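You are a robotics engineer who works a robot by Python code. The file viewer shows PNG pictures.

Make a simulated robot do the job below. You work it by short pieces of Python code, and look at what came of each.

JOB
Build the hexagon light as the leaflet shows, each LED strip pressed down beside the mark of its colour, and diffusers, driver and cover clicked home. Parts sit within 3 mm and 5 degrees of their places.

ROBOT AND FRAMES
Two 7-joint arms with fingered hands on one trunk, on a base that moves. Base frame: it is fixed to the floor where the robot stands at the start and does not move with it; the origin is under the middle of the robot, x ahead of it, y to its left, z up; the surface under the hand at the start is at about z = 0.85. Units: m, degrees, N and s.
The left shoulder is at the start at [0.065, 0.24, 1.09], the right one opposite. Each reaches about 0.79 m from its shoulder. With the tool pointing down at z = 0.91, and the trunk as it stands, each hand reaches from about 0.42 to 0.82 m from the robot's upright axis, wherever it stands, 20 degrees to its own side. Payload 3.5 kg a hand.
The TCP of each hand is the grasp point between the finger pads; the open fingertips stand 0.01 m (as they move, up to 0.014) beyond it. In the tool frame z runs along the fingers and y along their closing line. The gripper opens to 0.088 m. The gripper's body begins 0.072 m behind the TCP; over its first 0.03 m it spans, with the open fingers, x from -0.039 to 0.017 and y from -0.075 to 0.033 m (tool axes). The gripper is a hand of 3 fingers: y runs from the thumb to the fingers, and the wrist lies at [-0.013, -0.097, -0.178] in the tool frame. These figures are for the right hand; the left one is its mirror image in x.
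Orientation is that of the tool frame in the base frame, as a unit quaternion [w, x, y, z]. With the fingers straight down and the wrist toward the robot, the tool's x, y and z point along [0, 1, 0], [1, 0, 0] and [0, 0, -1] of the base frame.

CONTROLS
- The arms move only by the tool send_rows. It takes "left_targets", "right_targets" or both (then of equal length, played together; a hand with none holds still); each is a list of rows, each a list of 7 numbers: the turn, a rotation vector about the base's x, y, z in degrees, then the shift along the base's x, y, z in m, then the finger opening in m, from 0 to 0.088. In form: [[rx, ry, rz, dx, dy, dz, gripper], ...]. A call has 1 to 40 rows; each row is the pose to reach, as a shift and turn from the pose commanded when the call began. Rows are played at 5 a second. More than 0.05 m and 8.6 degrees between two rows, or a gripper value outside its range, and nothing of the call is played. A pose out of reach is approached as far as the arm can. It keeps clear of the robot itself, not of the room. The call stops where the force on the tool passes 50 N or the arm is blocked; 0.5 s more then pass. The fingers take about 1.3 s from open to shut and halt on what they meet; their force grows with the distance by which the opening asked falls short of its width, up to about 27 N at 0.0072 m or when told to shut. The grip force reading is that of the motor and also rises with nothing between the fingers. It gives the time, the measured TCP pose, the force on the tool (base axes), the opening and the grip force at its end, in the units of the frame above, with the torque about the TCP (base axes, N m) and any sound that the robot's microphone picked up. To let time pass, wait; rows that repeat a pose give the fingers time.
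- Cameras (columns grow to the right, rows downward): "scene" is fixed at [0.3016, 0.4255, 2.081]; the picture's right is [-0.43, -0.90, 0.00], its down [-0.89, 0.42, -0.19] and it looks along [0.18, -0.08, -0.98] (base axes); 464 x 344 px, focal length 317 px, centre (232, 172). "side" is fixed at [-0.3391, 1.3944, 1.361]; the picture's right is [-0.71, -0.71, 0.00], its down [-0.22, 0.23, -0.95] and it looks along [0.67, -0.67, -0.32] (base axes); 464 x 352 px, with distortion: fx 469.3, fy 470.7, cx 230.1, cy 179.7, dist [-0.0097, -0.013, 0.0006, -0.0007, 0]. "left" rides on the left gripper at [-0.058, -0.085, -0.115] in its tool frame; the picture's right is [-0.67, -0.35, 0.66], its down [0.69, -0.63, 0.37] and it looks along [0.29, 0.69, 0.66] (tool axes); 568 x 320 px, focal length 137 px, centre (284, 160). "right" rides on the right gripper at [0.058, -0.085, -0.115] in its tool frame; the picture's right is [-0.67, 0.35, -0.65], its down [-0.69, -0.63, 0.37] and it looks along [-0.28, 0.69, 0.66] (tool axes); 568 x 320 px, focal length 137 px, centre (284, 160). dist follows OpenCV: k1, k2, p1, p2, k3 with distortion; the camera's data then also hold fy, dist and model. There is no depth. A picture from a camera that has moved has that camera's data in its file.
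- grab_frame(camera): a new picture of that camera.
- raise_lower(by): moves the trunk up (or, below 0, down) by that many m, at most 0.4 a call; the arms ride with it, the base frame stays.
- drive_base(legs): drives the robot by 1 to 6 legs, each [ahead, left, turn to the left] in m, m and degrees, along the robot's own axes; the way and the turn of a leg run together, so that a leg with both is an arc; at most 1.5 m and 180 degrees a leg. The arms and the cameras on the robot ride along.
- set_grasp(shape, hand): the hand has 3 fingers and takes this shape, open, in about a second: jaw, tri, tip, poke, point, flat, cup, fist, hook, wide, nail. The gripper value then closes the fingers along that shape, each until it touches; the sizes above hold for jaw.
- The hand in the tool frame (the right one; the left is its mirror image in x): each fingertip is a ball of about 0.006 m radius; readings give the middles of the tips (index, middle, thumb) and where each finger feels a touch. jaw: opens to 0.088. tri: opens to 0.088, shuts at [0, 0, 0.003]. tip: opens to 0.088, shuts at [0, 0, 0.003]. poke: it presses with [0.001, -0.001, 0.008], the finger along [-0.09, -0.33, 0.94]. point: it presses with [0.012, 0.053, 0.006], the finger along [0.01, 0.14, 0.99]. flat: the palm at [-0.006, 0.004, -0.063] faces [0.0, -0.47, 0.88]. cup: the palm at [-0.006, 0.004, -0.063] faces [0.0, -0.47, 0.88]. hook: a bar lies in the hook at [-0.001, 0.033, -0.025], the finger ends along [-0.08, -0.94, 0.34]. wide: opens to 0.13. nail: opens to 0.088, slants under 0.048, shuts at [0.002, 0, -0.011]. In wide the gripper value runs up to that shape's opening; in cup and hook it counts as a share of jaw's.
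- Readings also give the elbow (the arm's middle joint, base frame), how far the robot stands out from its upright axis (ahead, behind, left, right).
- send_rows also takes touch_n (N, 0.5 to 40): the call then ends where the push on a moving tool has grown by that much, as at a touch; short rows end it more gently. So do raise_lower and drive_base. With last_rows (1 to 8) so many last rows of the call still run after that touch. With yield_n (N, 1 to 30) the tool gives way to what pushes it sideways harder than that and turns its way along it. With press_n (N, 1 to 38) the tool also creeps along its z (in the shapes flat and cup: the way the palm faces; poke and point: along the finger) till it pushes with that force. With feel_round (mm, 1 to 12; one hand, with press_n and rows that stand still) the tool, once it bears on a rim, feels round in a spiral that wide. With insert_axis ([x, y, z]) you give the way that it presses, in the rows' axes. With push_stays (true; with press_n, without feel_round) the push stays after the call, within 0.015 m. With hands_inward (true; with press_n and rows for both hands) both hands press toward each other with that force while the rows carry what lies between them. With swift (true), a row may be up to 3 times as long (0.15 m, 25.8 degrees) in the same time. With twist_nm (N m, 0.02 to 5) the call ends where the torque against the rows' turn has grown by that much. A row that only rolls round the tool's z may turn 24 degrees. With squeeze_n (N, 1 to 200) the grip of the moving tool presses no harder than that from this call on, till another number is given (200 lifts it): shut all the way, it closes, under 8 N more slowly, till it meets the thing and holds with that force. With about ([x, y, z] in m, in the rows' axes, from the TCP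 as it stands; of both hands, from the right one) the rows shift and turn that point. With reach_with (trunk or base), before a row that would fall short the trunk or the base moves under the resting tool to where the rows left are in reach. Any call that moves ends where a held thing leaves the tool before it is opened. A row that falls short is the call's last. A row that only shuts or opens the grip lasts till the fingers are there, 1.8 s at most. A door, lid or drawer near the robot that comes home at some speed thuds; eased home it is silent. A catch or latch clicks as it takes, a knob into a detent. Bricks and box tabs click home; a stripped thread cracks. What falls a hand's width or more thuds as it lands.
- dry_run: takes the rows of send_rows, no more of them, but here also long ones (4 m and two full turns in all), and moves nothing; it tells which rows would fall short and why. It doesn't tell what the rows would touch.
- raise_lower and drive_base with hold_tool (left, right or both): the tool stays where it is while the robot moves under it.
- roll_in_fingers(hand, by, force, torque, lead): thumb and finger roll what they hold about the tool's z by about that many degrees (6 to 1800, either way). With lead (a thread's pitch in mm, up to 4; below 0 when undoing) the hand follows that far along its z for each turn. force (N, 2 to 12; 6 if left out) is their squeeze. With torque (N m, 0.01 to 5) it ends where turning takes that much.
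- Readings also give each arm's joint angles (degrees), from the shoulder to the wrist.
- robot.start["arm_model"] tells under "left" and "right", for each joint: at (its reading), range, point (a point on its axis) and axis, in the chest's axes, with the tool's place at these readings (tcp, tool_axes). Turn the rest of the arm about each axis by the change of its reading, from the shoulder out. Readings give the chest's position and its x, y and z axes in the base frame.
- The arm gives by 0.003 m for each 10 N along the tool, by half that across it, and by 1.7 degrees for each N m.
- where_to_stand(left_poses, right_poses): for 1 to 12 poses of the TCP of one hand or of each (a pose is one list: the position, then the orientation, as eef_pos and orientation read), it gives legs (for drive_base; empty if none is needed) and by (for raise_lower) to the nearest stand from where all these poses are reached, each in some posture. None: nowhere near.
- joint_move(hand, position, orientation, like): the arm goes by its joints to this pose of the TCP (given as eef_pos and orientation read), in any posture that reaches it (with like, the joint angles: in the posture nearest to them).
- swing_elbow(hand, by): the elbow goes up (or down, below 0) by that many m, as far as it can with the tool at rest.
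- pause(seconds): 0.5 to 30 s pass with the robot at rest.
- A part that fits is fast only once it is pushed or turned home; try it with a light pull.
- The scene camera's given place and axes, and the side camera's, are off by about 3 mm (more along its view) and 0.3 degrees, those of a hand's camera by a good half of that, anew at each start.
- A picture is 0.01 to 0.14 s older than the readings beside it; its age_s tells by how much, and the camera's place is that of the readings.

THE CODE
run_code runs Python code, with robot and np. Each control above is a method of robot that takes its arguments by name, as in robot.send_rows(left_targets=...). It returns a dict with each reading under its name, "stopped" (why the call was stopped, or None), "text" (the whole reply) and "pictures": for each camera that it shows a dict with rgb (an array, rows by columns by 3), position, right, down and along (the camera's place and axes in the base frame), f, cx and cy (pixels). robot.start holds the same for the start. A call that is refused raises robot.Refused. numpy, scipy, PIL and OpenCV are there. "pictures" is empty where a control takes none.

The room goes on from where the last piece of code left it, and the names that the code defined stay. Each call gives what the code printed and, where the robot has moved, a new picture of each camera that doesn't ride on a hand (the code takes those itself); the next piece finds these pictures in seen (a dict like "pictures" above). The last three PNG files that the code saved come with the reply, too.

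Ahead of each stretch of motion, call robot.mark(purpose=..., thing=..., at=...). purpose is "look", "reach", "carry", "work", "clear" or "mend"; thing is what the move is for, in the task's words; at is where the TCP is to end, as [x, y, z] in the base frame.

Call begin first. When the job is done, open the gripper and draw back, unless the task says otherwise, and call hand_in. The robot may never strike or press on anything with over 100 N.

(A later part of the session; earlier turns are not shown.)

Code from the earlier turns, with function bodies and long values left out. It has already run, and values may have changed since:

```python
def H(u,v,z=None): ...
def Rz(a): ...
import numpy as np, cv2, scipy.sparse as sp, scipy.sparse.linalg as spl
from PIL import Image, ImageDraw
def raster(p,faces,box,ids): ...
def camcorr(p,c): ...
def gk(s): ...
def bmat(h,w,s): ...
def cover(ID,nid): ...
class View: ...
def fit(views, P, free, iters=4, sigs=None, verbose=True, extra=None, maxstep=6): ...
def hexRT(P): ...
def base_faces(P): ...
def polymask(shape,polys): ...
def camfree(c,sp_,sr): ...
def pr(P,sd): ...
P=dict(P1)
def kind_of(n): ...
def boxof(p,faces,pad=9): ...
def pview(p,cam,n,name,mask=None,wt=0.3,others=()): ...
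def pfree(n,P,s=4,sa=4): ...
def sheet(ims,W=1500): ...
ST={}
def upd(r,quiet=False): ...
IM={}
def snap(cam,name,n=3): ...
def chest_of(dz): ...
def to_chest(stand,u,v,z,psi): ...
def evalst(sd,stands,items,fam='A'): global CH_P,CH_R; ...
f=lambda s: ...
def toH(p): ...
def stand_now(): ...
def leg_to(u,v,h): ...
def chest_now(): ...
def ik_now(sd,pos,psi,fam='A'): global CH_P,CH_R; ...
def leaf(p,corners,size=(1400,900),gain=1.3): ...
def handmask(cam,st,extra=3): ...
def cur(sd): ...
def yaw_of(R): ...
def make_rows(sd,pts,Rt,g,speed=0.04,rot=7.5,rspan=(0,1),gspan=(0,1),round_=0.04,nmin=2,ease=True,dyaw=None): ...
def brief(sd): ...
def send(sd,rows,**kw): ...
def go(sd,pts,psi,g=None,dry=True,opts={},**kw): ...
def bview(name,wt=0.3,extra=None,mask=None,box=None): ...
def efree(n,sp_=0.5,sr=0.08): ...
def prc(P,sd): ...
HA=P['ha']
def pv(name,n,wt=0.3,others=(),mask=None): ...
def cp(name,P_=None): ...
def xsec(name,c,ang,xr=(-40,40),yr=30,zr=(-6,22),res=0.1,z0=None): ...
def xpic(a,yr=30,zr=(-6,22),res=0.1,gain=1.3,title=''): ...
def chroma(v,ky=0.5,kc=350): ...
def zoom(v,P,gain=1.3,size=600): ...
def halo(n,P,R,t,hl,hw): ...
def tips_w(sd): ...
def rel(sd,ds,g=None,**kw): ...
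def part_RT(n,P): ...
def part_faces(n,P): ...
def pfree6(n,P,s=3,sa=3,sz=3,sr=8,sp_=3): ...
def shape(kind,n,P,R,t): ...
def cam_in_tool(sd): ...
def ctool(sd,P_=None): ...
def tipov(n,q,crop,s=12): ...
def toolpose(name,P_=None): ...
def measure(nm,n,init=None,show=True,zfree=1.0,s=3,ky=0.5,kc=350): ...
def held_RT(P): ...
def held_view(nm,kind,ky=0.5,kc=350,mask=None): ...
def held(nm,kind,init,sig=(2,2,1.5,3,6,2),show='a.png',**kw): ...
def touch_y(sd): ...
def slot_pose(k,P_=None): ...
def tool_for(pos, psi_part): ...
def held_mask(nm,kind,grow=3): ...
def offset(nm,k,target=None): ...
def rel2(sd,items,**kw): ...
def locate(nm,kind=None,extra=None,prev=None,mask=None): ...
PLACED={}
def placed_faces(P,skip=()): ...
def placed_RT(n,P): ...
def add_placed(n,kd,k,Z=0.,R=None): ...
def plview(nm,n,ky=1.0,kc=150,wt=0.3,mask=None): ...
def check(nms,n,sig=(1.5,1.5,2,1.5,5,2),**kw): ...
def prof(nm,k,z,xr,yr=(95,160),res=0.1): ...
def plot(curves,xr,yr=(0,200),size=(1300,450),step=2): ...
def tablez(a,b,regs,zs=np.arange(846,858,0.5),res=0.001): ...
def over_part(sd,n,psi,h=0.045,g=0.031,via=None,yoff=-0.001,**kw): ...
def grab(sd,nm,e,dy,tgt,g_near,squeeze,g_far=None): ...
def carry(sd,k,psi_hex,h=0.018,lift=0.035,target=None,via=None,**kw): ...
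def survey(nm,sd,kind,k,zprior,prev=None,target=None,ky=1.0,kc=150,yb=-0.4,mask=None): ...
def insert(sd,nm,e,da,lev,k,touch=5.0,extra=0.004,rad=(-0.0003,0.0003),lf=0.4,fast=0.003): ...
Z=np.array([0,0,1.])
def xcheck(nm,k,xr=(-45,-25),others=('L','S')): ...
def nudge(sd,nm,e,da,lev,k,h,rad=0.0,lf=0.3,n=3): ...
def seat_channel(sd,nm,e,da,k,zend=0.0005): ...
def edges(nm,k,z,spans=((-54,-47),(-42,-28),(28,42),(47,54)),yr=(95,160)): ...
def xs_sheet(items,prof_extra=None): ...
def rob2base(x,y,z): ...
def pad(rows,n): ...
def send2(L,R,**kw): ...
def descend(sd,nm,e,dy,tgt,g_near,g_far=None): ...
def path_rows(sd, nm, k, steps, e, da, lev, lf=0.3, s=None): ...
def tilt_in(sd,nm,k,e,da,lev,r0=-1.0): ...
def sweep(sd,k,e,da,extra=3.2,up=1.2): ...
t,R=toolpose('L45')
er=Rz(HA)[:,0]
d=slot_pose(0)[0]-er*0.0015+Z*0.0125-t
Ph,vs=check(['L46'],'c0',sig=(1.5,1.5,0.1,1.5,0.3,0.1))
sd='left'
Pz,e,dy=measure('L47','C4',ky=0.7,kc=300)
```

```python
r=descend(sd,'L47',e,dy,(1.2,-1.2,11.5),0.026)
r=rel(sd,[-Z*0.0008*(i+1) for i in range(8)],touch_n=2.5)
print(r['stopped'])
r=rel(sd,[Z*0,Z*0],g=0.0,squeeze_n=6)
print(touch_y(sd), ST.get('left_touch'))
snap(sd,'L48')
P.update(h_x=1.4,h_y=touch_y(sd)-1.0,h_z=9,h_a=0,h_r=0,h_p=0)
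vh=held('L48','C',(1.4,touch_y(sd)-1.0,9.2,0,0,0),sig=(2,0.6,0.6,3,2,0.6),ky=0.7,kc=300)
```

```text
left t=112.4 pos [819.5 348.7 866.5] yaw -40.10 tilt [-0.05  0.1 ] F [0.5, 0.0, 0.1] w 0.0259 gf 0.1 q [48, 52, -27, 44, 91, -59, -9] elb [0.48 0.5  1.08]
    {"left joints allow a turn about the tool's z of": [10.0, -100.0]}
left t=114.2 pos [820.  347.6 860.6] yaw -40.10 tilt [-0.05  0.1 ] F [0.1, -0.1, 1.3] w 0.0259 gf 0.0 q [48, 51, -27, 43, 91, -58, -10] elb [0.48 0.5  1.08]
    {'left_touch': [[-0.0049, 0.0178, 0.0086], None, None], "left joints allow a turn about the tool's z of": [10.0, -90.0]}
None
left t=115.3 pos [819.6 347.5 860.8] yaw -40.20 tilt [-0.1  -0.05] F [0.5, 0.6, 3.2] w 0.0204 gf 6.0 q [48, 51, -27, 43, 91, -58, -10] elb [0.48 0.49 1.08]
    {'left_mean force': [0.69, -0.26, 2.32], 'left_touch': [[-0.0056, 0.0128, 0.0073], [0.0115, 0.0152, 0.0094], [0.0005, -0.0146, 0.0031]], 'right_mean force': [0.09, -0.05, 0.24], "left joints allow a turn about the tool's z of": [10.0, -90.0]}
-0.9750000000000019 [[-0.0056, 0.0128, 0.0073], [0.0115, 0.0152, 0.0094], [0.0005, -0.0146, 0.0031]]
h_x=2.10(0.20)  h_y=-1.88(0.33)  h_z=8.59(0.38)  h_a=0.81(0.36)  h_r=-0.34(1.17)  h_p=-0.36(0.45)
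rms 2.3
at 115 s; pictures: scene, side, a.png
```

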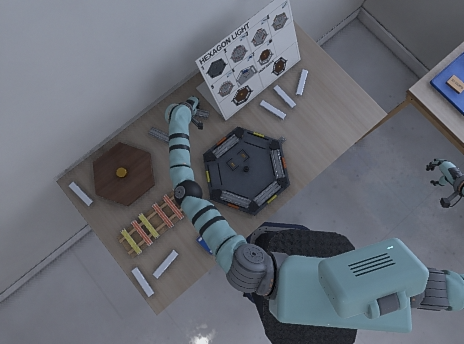

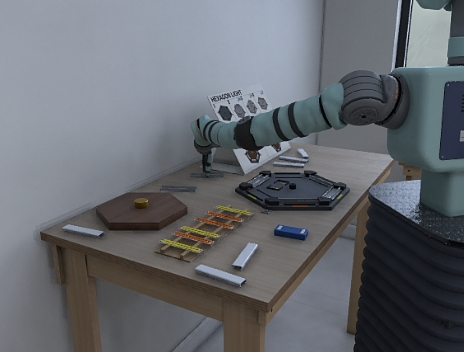

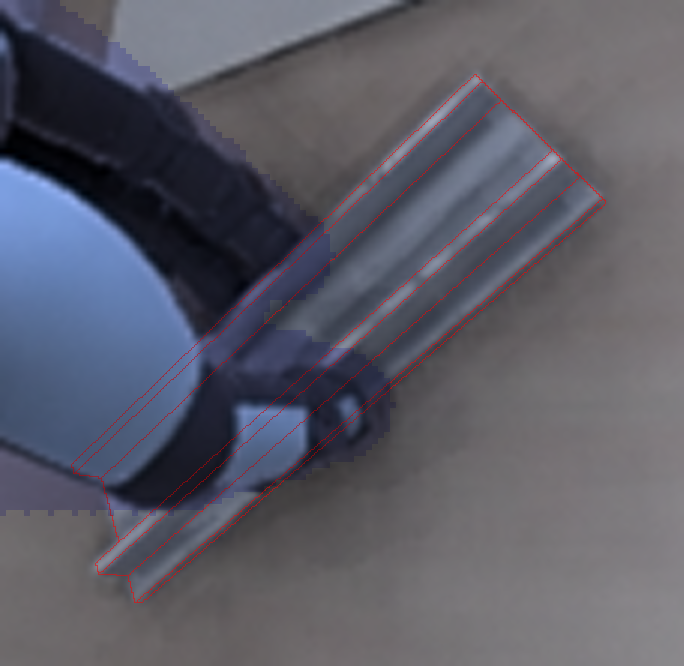

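```python
print(H(0.17,0.012,0.916))
assert abs(H(0.17,0.012,0.916)[0]-0.668)<0.01
k=300
robot.mark(purpose='carry',thing='fifth channel',at=[*slot_pose(k)[0][:2],0.875])
r=carry(sd,k,-60,h=0.019,lift=0.055,via=[list(H(0.15,0.012,0.916))])
e,da,lev=survey('L49',sd,'C',k,9.0,yb=-1.0)
```

```text
[0.66805879 0.32352167 0.916     ]
left t=118.2 pos [593.6 178.  892.6] yaw -45.84 tilt [-0.04  0.11] F [0.4, -0.1, 0.2] w 0.0195 gf 5.4 q [38, 54, -38, 108, 63, -77, 58] elb [0.45 0.53 1.06]
    {'left_touch': [[-0.0049, 0.0117, 0.0034], [0.0103, 0.0125, 0.0036], [0.0008, -0.0126, 0.0026]], "left joints allow a turn about the tool's z of": [270.0, -70.0]}
h_x=2.08(0.35)  h_y=-1.80(0.39)  h_z=8.55(0.47)  h_a=-0.55(0.46)  h_r=1.09(1.27)  h_p=-0.54(0.53)
rms 4.2
L49 cam err [ 0.91 -0.26 -0.76 -0.04  0.12 -0.04] rms 3.0 tool [591.2 179.1 892.6]
slot-part (radial,tangential,z) mm [  3.84   1.16 -18.6 ] dyaw 1.44 level [-0.48 -1.23  0.  ]
at 118 s; pictures: scene, side, a.png
```

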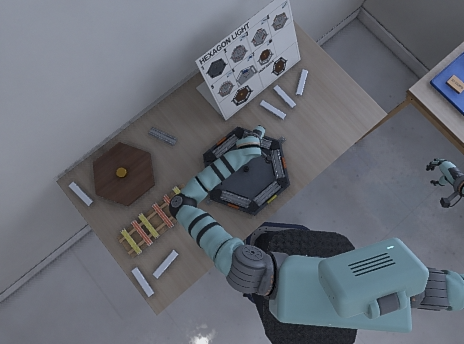

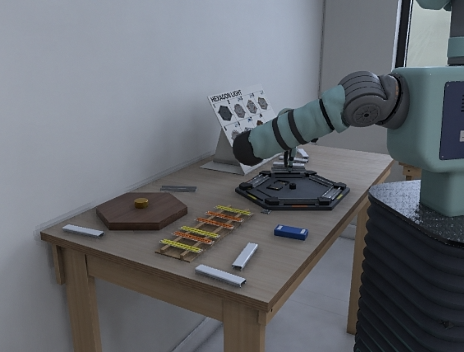

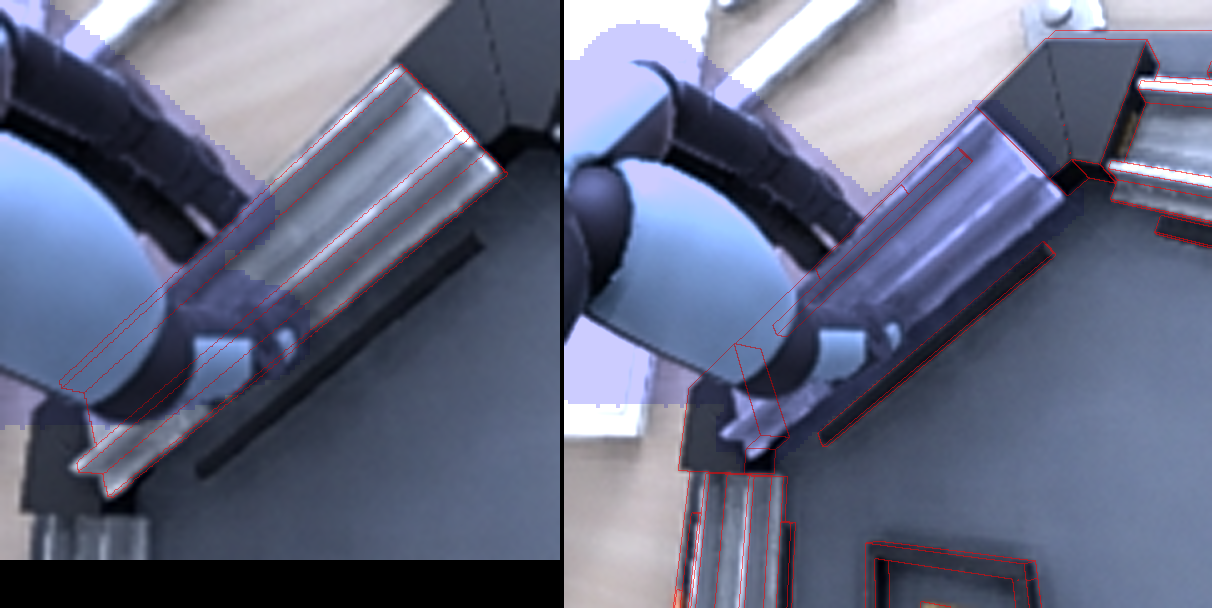

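```python
r=tilt_in(sd,'L49',k,e,da,lev)
print(r['stopped'])
e,da,lev=survey('L50',sd,'C',k,8.8,prev='L49',yb=-1.0)
```

```text
left t=121.4 pos [597.  177.1 875.5] yaw -44.57 tilt [-0.41  0.08] F [-0.3, -0.7, 0.0] w 0.0175 gf 6.7 q [37, 52, -39, 106, 60, -74, 58] elb [0.45 0.53 1.04]
    {'left_touch': [[-0.0058, 0.0115, 0.0052], [0.0104, 0.0116, 0.0048], [0.0007, -0.013, 0.0028]], "left joints allow a turn about the tool's z of": [270.0, -120.0]}
None
h_x=2.05(0.39)  h_y=-1.29(0.36)  h_z=9.10(0.43)  h_a=-0.19(0.46)  h_r=-0.46(1.05)  h_p=0.22(0.54)
rms 3.9
L50 cam err [ 0.9   0.5  -2.08 -0.22  0.3  -0.11] rms 3.6 tool [594.7 177.6 876.8]
slot-part (radial,tangential,z) mm [-0.22 -0.11 -2.24] dyaw -0.33 level [0.59 0.59 0.  ]
at 121 s; pictures: scene, side, a.png
```

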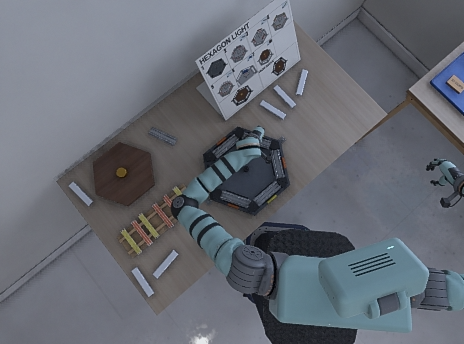

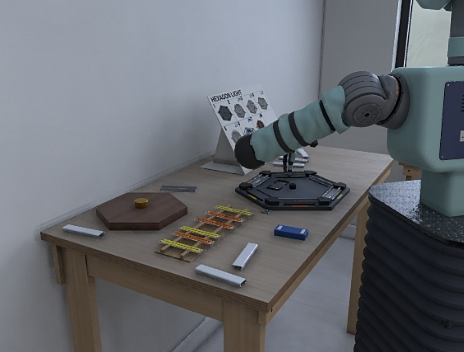

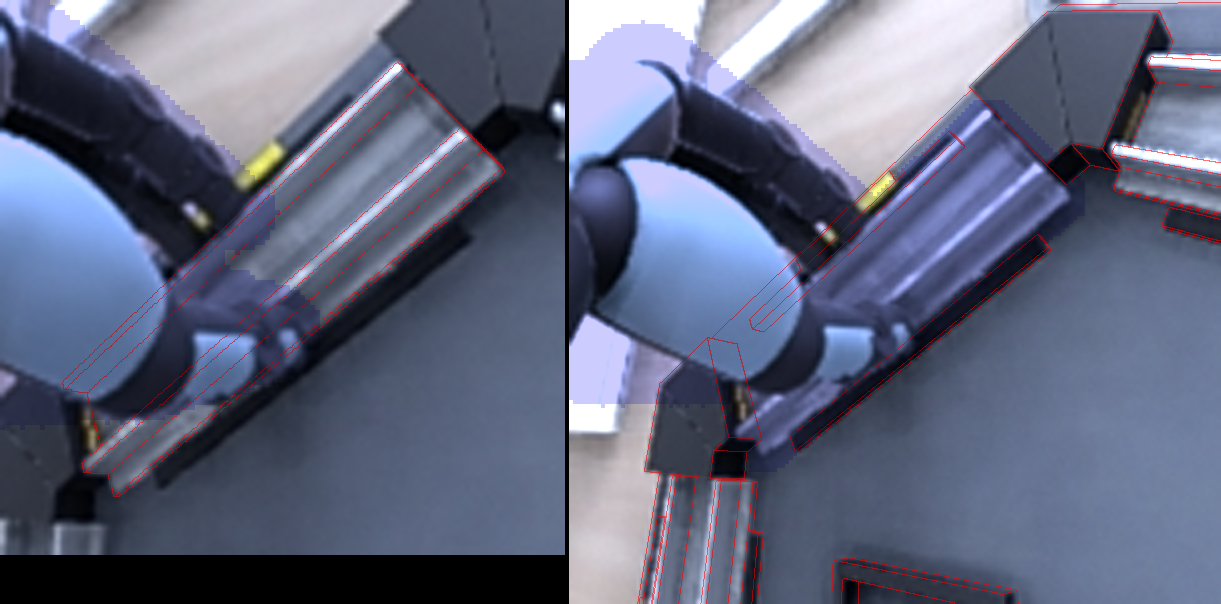

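```python
robot.mark(purpose='clear',thing='fifth channel',at=[0.597,0.177,0.903])
er=Rz(HA+k)[:,0]; extra=4.2
w=er*(max(e@er,0)+extra*1e-3); rv=np.array([0,0,da*0.7]); u=Z*0.6e-3; g=0.027; b=er*(e@er+0.0005)
r=rel2(sd,[(rv,-Z*0.001,0.0),(rv,-Z*0.0005,g),(rv,u*0.5+w*0.3,g),(rv,u+w*0.65,g),(rv,u+w,g),(rv,u+w,g),(rv,u+b,g),(rv,b+Z*0.006,g),(rv,b+Z*0.017,g),(rv,b+Z*0.028,g)])
add_placed('c300','C',300)
snap(sd,'L51'); v=locate('L51',extra=placed_faces)
Ph,vs=check(['L51'],'c300',sig=(1.5,1.5,0.1,1.5,0.3,0.1))
zoom(vs[0],Ph,size=900).save('a.png')
```

```text
left t=124.5 pos [597.2 175.8 902.8] yaw -44.46 tilt [-0.47 -0.07] F [0.1, 0.5, 0.0] w 0.0281 gf 0.1 q [39, 54, -38, 109, 64, -78, 60] elb [0.46 0.53 1.06]
    {"left joints allow a turn about the tool's z of": [270.0, -70.0]}
L51 cam err [ 1.57  0.65 -0.59 -0.    0.2  -0.01] rms 3.5 tool [594.1 177.6 903.3]
c300_x=0.80(0.20)  c300_y=1.23(0.52)  c300_z=0.01(0.10)  c300_a=-0.04(0.26)  c300_r=-0.00(0.29)  c300_p=0.01(0.10)
at 125 s; pictures: scene, side, a.png
```

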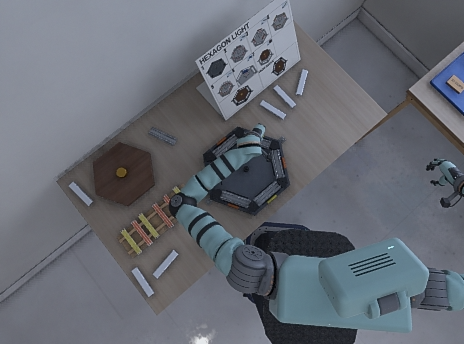

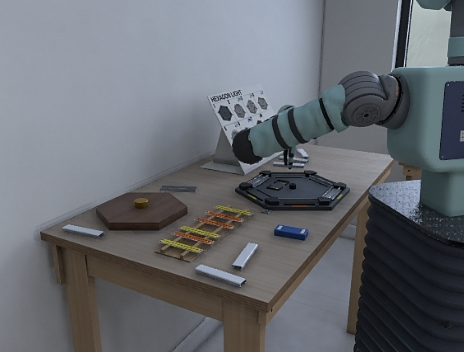

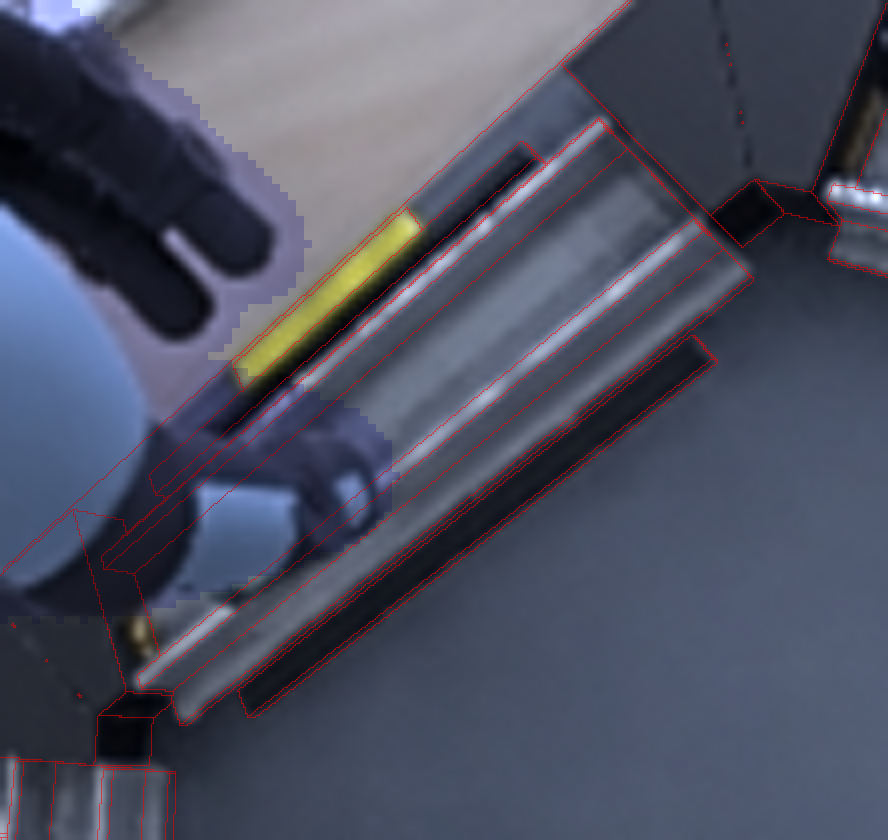

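```python
P.update(c300_x=0.6,c300_y=0.4)
robot.mark(purpose='reach',thing='sixth channel',at=[0.7737,0.5098,0.866])
p,_=cur(sd)
r=over_part(sd,'C5',P['C5_a']-90,via=[list(H(0.075,-0.07,0.93)),list(H(0.30,0.145,0.93))])
snap(sd,'L52')
Pz,e,dy=measure('L52','C5',ky=0.7,kc=300)
```

```text
left t=127.9 pos [773.9 510.5 900.5] yaw -50.85 tilt [0. 0.] F [1.4, 0.4, -0.3] w 0.0311 gf 0.0 q [30, 69, -15, 50, 118, -71, -31] elb [0.43 0.6  1.11]
    {"left joints allow a turn about the tool's z of": [20.0, -150.0]}
C5_x=777.41(0.39)  C5_y=512.64(0.30)  C5_a=39.21(0.30)  C5_z=0.41(0.64)
L52 tool [774.3 510.8 901.3] part in tool [ 3.5  0.5 46.4] dyaw -0.03 rms 2.6
at 128 s; pictures: scene, side, a.png
```

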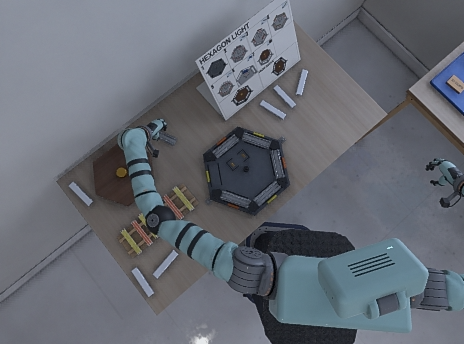

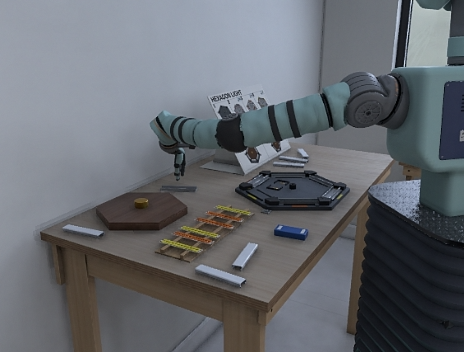

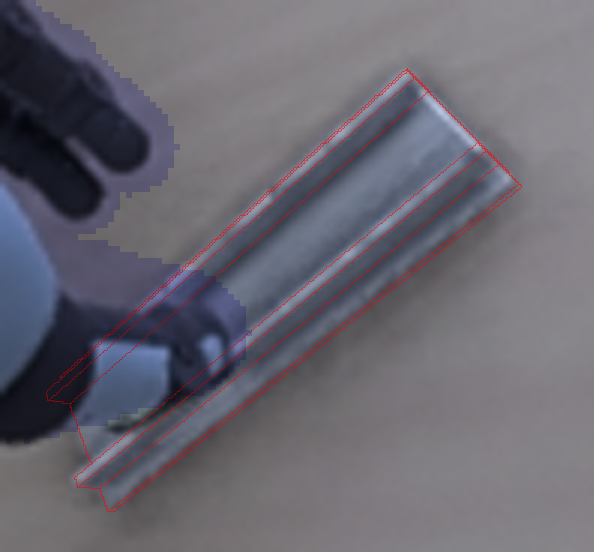

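```python
Image.fromarray(np.clip(IM['L52']['rgb'],0,255).astype(np.uint8)).resize((1136,640),Image.BICUBIC).save('b.png')
r=descend(sd,'L52',e,dy,(1.2,-1.2,11.5),0.026)
r=rel(sd,[-Z*0.0008*(i+1) for i in range(8)],touch_n=2.5)
print(r['stopped'])
r=rel(sd,[Z*0,Z*0],g=0.0,squeeze_n=6)
print(touch_y(sd), ST.get('left_touch'))
snap(sd,'L53')
P.update(h_x=1.4,h_y=touch_y(sd)-1.0,h_z=9,h_a=0,h_r=0,h_p=0)
vh=held('L53','C',(1.4,touch_y(sd)-1.0,9.2,0,0,0),sig=(2,0.6,0.6,3,2,0.6),ky=0.7,kc=300)
```

```text
left t=129.4 pos [777.8 509.8 865.6] yaw -50.85 tilt [0. 0.] F [-0.9, -0.5, -0.6] w 0.0265 gf 0.0 q [32, 64, -15, 43, 116, -70, -38] elb [0.44 0.59 1.09]
    {"left joints allow a turn about the tool's z of": [10.0, -150.0]}
STOPPED: stopped in row 8 (left hand): the force on the tool changed by as much as was asked; the commanded pose now lies on the row's line, as far along as the tool got
left t=131.6 pos [777.9 509.3 860.4] yaw -50.85 tilt [0.11 0.04] F [-0.1, -0.2, 0.6] w 0.0248 gf 0.1 q [33, 63, -15, 42, 116, -70, -39] elb [0.44 0.59 1.09]
    {"left joints allow a turn about the tool's z of": [10.0, -140.0], 'stopped in row 8 (left hand)': "the force on the tool changed by as much as was asked; the commanded pose now lies on the row's line, as far along as the tool got"}
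stopped in row 8 (left hand): the force on the tool changed by as much as was asked; the commanded pose now lies on the row's line, as far along as the tool got
left t=132.5 pos [777.5 509.3 861.4] yaw -50.85 tilt [0.11 0.04] F [0.1, 0.0, 1.6] w 0.0178 gf 6.0 q [33, 63, -15, 42, 116, -69, -38] elb [0.44 0.59 1.09]
    {'left_mean force': [0.42, -0.65, 2.23], 'left_touch': [[-0.0061, 0.013, 0.0066], [0.0122, 0.0161, 0.0104], [-0.0006, -0.0142, 0.0032]], 'right_mean force': [0.11, -0.22, 0.37], "left joints allow a turn about the tool's z of": [10.0, -140.0]}
-0.02499999999999898 [[-0.0061, 0.013, 0.0066], [0.0122, 0.0161, 0.0104], [-0.0006, -0.0142, 0.0032]]
h_x=1.45(0.24)  h_y=-1.63(0.34)  h_z=8.95(0.40)  h_a=0.62(0.37)  h_r=-0.45(1.17)  h_p=-0.40(0.46)
rms 2.4
at 132 s; pictures: scene, side, b.png, a.png
```

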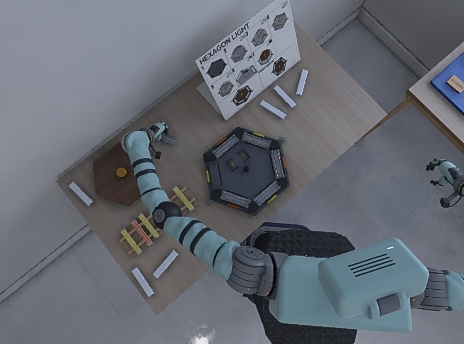

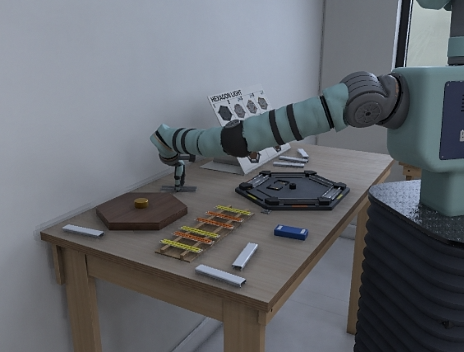

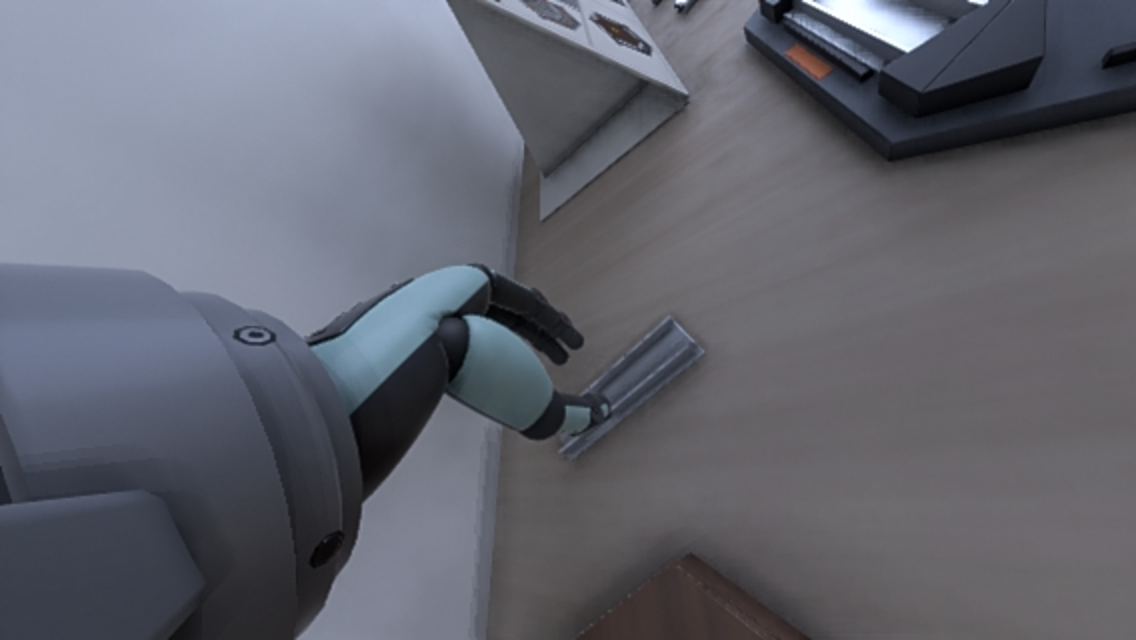

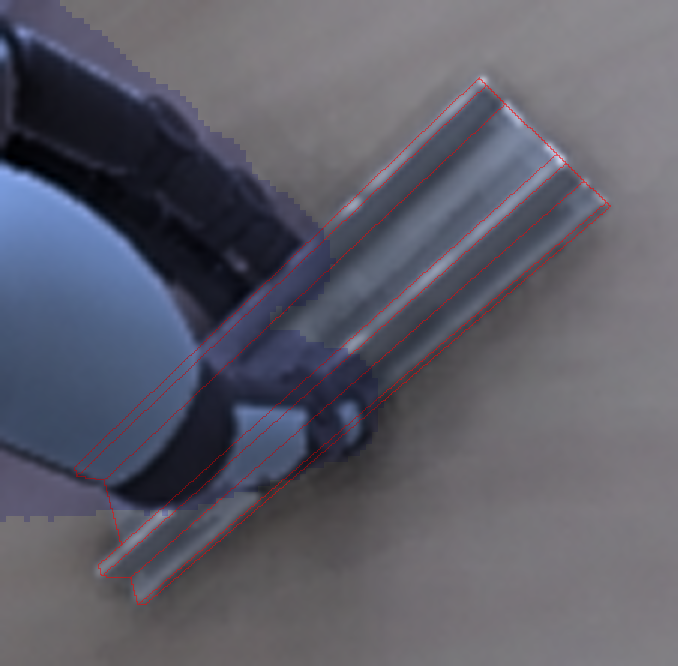

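```python
k=60
robot.mark(purpose='carry',thing='sixth channel',at=[*slot_pose(k)[0][:2],0.875])
r=carry(sd,k,-120,h=0.019,lift=0.055)
e,da,lev=survey('L54',sd,'C',k,9.0,yb=-1.0)
Image.fromarray(np.clip(IM['L54']['rgb'],0,255).astype(np.uint8)).resize((1136,640),Image.BICUBIC).save('b.png')
```

```text
left t=135.9 pos [536.9 387.2 891.8] yaw -105.74 tilt [-0.08  0.24] F [0.0, 0.6, -0.8] w 0.0186 gf 6.3 q [2, 73, -6, 105, 128, -80, -43] elb [0.36 0.67 1.1 ]
    {'left_touch': [[-0.0055, 0.0118, 0.0036], [0.0132, 0.0162, 0.01], [-0.0004, -0.013, 0.0043]], "left joints allow a turn about the tool's z of": [210.0, -140.0]}
h_x=1.62(0.29)  h_y=-1.34(0.26)  h_z=8.72(0.30)  h_a=1.74(0.37)  h_r=0.63(0.67)  h_p=-0.73(0.44)
rms 3.4
L54 cam err [ 1.33 -2.6   0.8   0.09  0.03  0.05] rms 3.4 tool [534.8 386.8 893.6]
slot-part (radial,tangential,z) mm [  0.92  -2.26 -19.4 ] dyaw -0.88 level [0.51 0.5  0.  ]
at 136 s; pictures: scene, side, a.png, b.png
```

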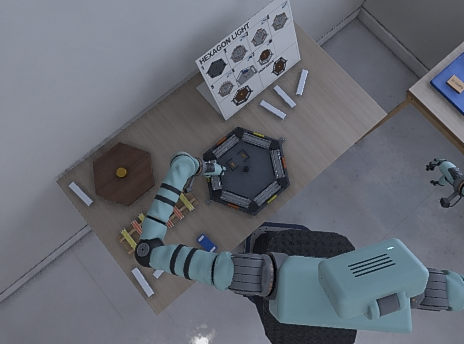

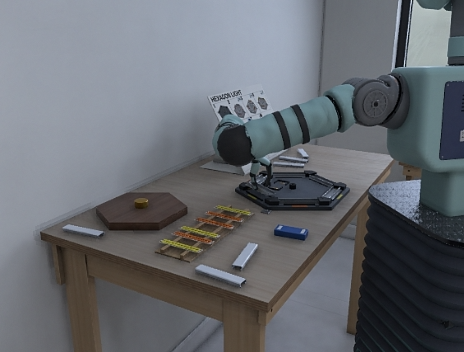

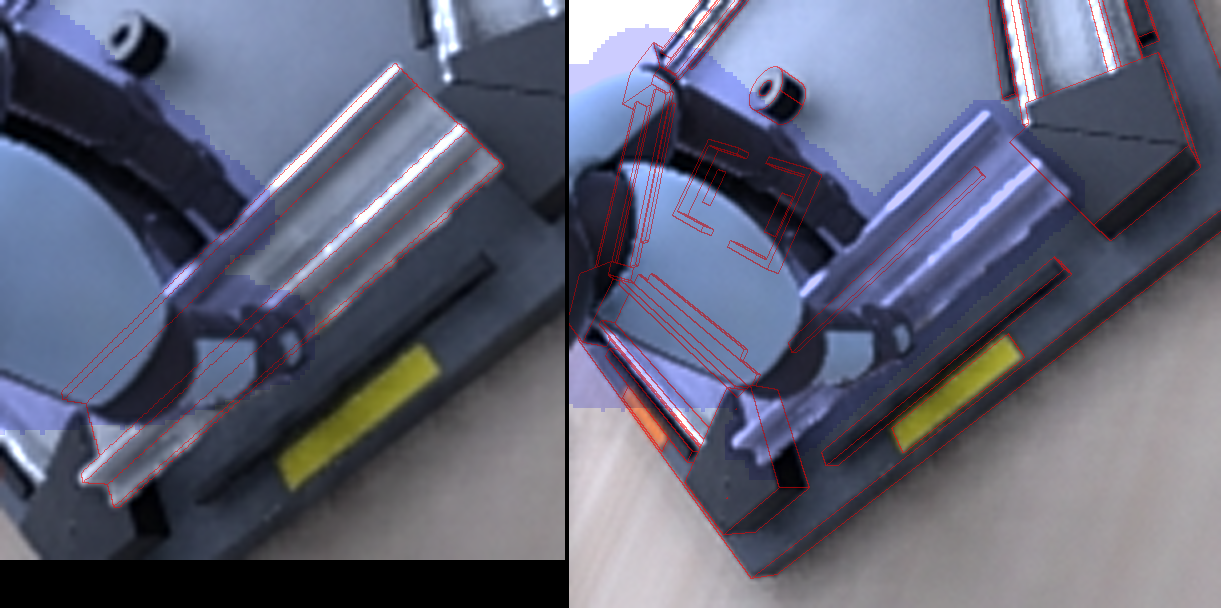

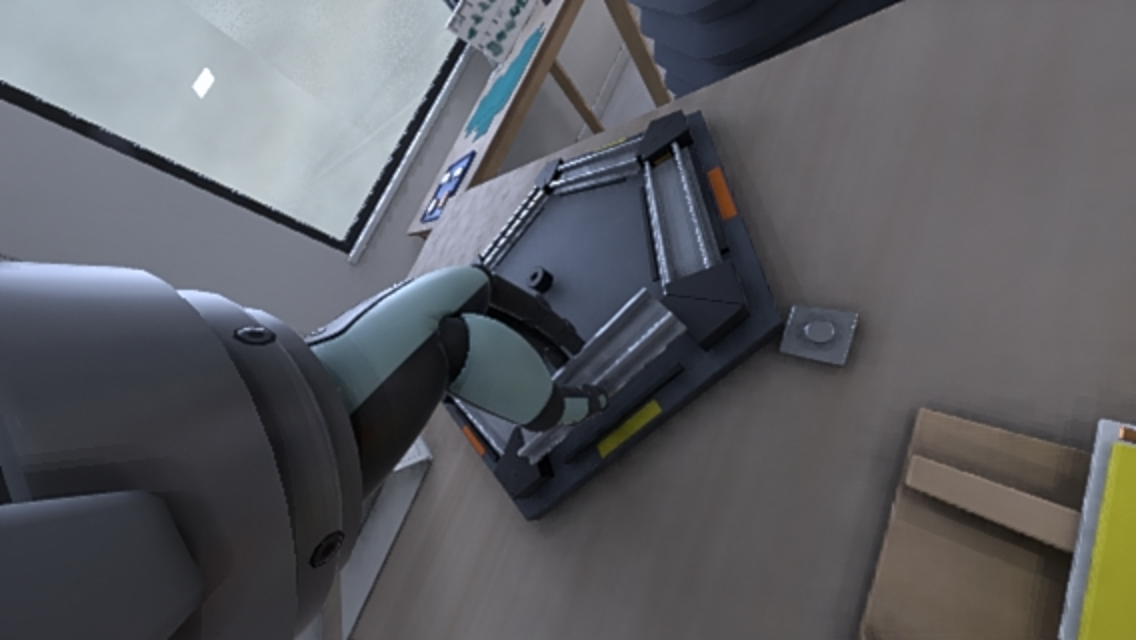

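```python
r=tilt_in(sd,'L54',k,e,da,lev)
print(r['stopped'])
e,da,lev=survey('L55',sd,'C',k,8.8,prev='L54',yb=-1.0)
Image.fromarray(np.clip(IM['L55']['rgb'],0,255).astype(np.uint8)).resize((1136,640),Image.BICUBIC).save('b.png')
```

```text
left t=138.6 pos [540.  387.3 877.4] yaw -106.55 tilt [0.13 0.1 ] F [0.0, 1.2, 4.1] w 0.0182 gf 6.5 q [3, 71, -8, 103, 126, -80, -45] elb [0.36 0.67 1.09]
    {'left_touch': [[-0.0055, 0.0125, 0.0052], [0.0094, 0.011, 0.0042], [-0.0005, -0.0157, 0.0059]], "left joints allow a turn about the tool's z of": [200.0, -190.0]}
None
h_x=2.54(0.35)  h_y=-1.31(0.30)  h_z=8.95(0.35)  h_a=0.59(0.37)  h_r=0.67(0.72)  h_p=-0.21(0.48)
rms 3.8
L55 cam err [ 0.43 -3.14  0.86  0.04 -0.07  0.02] rms 3.2 tool [536.1 387.  878.2]
slot-part (radial,tangential,z) mm [ 0.5  -0.09 -3.81] dyaw 1.07 level [0.07 0.62 0.  ]
at 139 s; pictures: scene, side, a.png, b.png
```

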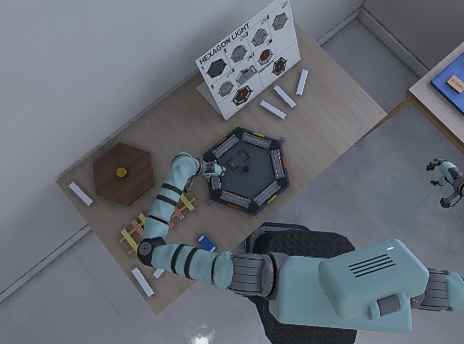

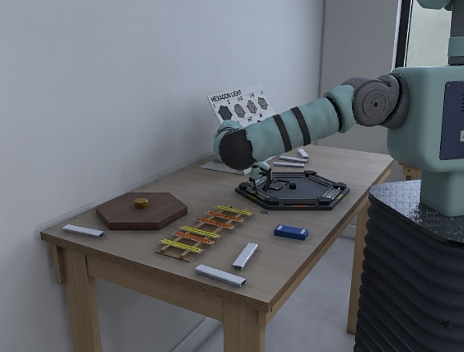

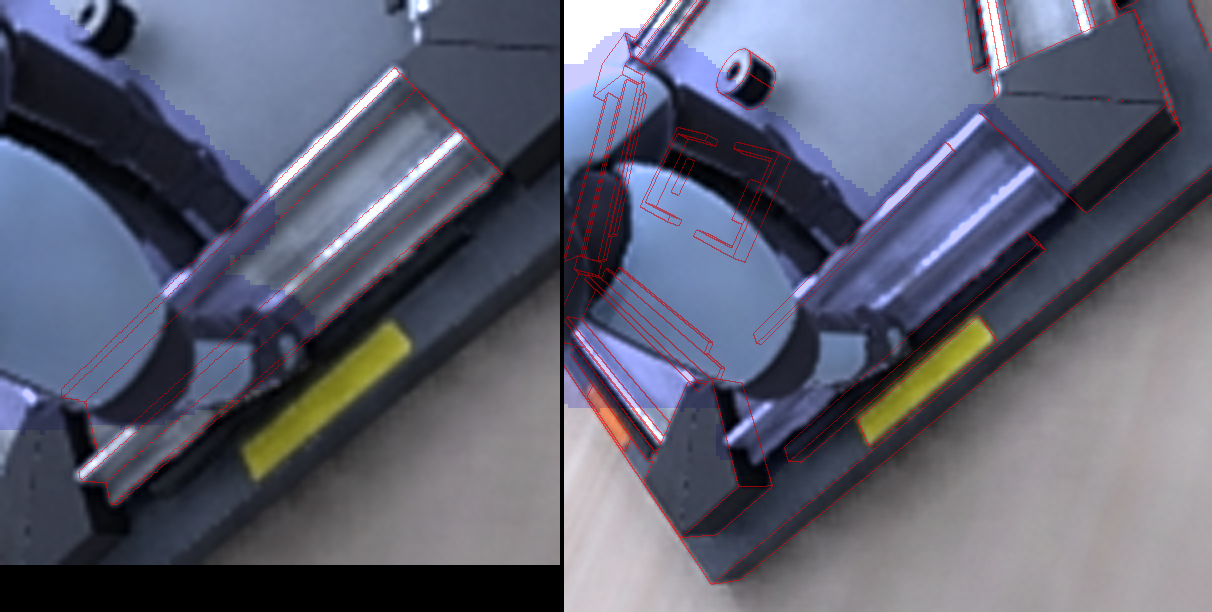

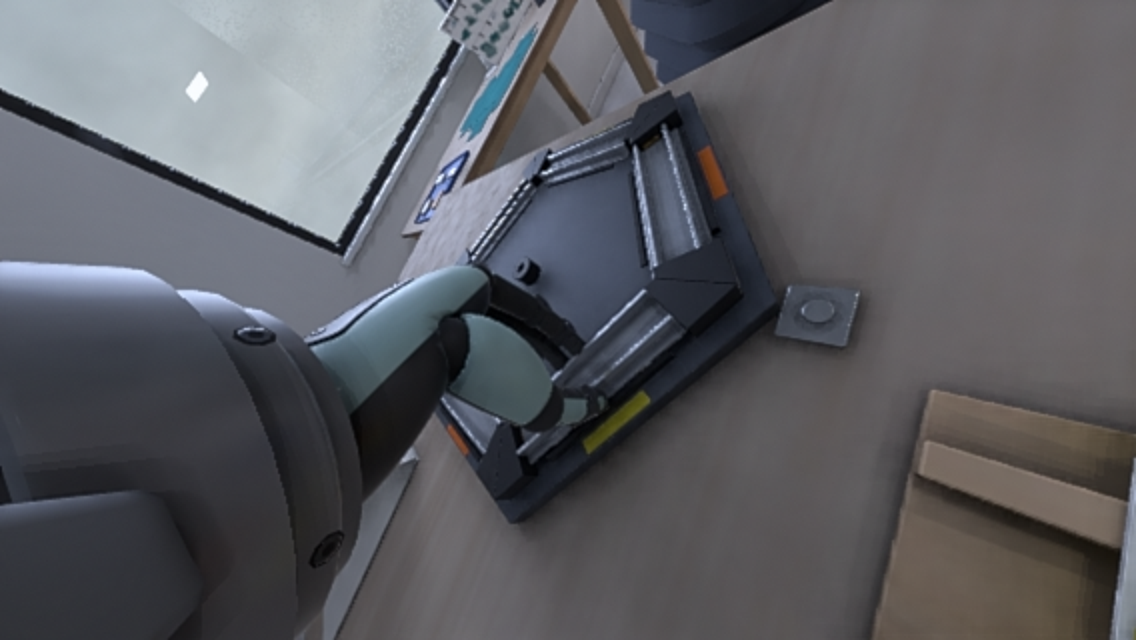

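```python
robot.mark(purpose='clear',thing='sixth channel',at=[0.54,0.387,0.905])
r=sweep(sd,k,e,da,extra=3.4)
add_placed('c60','C',60)
snap(sd,'L56'); v=locate('L56',extra=placed_faces)
Ph,vs=check(['L56'],'c60',sig=(1.5,1.5,0.1,1.5,0.3,0.1))
zoom(vs[0],Ph,size=900).save('a.png')
```

```text
left t=140.8 pos [540.9 388.4 902.7] yaw -106.10 tilt [-0.16  0.49] F [0.3, -0.3, 0.3] w 0.0279 gf 0.1 q [3, 74, -6, 105, 130, -81, -43] elb [0.37 0.67 1.11]
    {"left joints allow a turn about the tool's z of": [210.0, -140.0]}
L56 cam err [ 1.26 -1.41  0.24  0.02  0.07  0.02] rms 3.5 tool [537.  387.4 903.4]
c60_x=-0.08(0.16)  c60_y=0.03(0.38)  c60_z=0.00(0.10)  c60_a=0.05(0.20)  c60_r=-0.02(0.29)  c60_p=0.00(0.10)
at 141 s; pictures: scene, side, a.png
```

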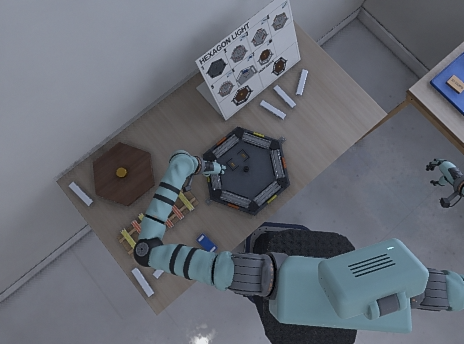

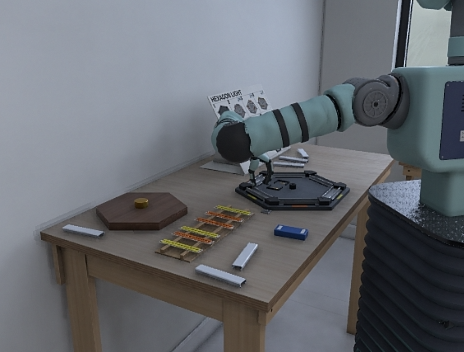

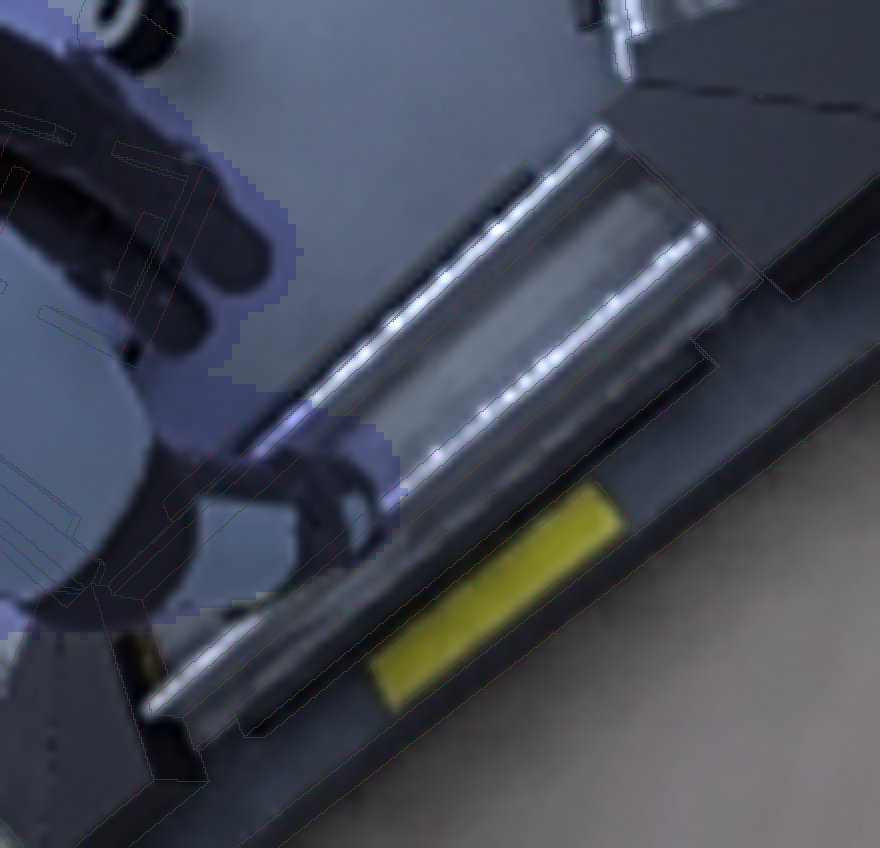

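```python
Ph,vs=check(['L56'],'c60',sig=(1.5,1.5,2,1.5,5,2))
def im(nm,crop=None,s=2,gain=1.0):
    a=np.clip(IM[nm]['rgb']*gain,0,255).astype(np.uint8); I=Image.fromarray(a)
    if crop: I=I.crop(crop)
    return I.resize((int(I.width*s),int(I.height*s)),Image.BICUBIC)
print(list(IM.keys()))
im('L56',s=2.2,gain=1.3).save('a.png')
im('L39',s=2.2,gain=1.3).save('b.png')
im('L40',s=2.2,gain=1.3).save('c.png')
```

```text
c60_x=0.51(0.63)  c60_y=0.14(0.41)  c60_z=0.56(0.87)  c60_a=-0.16(0.59)  c60_r=-1.23(1.17)  c60_p=-0.39(1.01)
['L0', 'R0', 'S0', 'D0', 'L1', 'R1', 'L2', 'R2', 'S2', 'D2', 'R3', 'R4', 'S4', 'D4', 'R5', 'R6', 'D6', 'R7', 'R8', 'R9', 'R10', 'R11', 'R12', 'R13', 'S13', 'D13', 'L13', 'R14', 'R15', 'R16', 'R17', 'R18', 'S18', 'D18', 'L18', 'R19', 'L19', 'R20', 'R21', 'S21', 'D21', 'R22', 'R23', 'R24', 'R25', 'R26', 'D26', 'S26', 'R27', 'R28', 'R29', 'R30', 'R31', 'R32', 'R33', 'D33', 'S33', 'R34', 'R35', 'R36', 'R37', 'R38', 'S38', 'D38', 'L39', 'L40', 'L41', 'L42', 'L43', 'L44', 'L45', 'L46', 'L47', 'L48', 'L49', 'L50', 'L51', 'L52', 'L53', 'L54', 'L55', 'L56']
at 141 s; pictures: a.png, b.png, c.png
```

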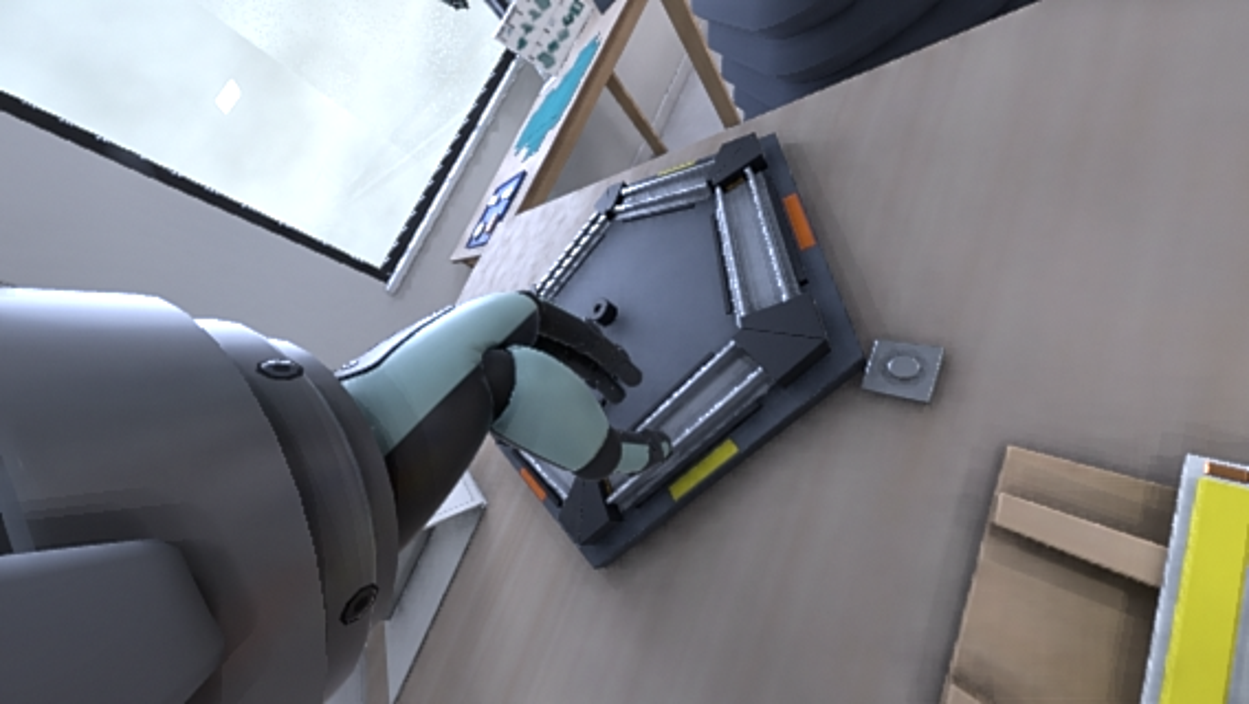

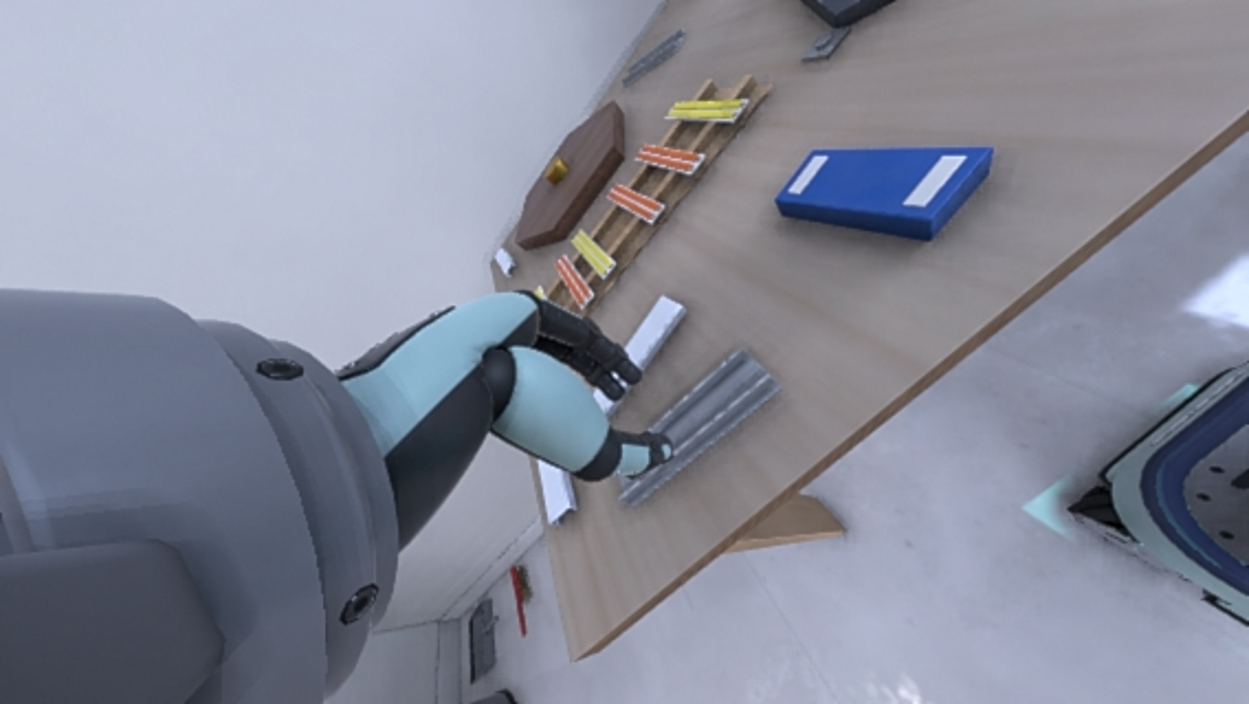

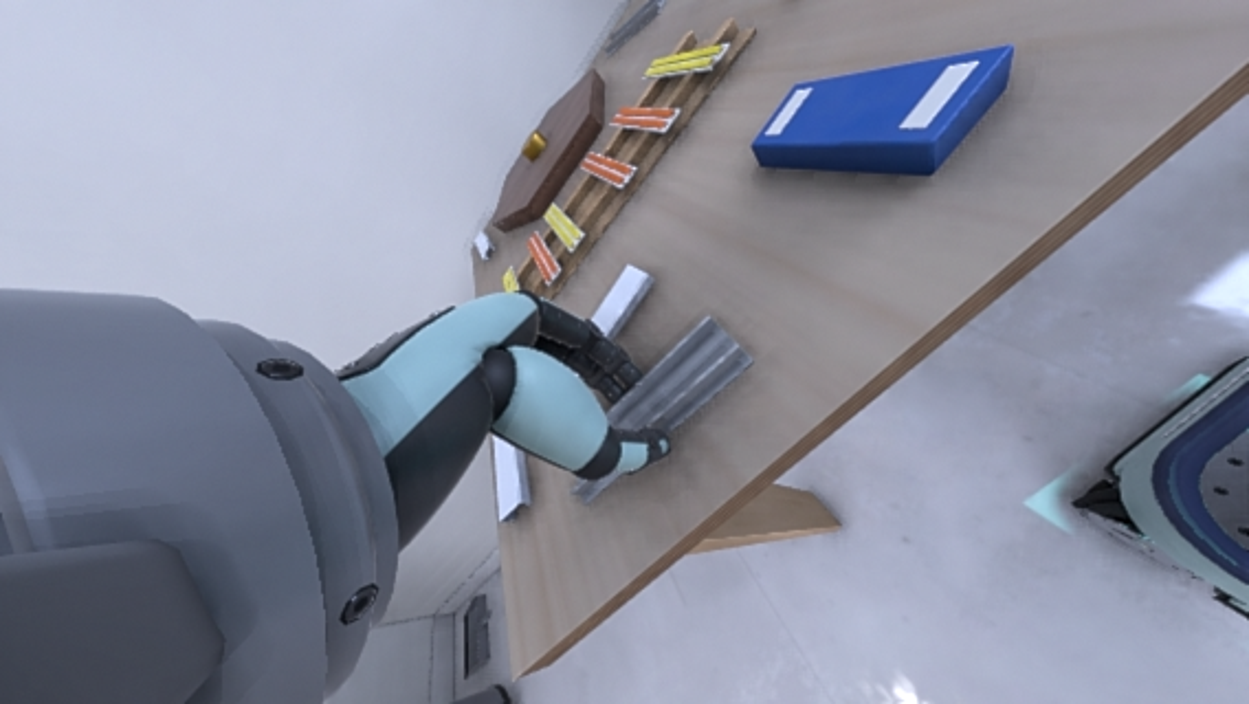

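```python
im('L56',(440,180,568,320),7,1.3).save('a.png')
sheet([im('L39',(260,20,360,130),7,1.3),im('L40',(255,0,355,110),7,1.3)]).save('b.png')
sheet([im('L0',None,1.2,1.2),im('L2',None,1.2,1.2)]).save('c.png')
```

```text
at 141 s; pictures: a.png, b.png, c.png
```

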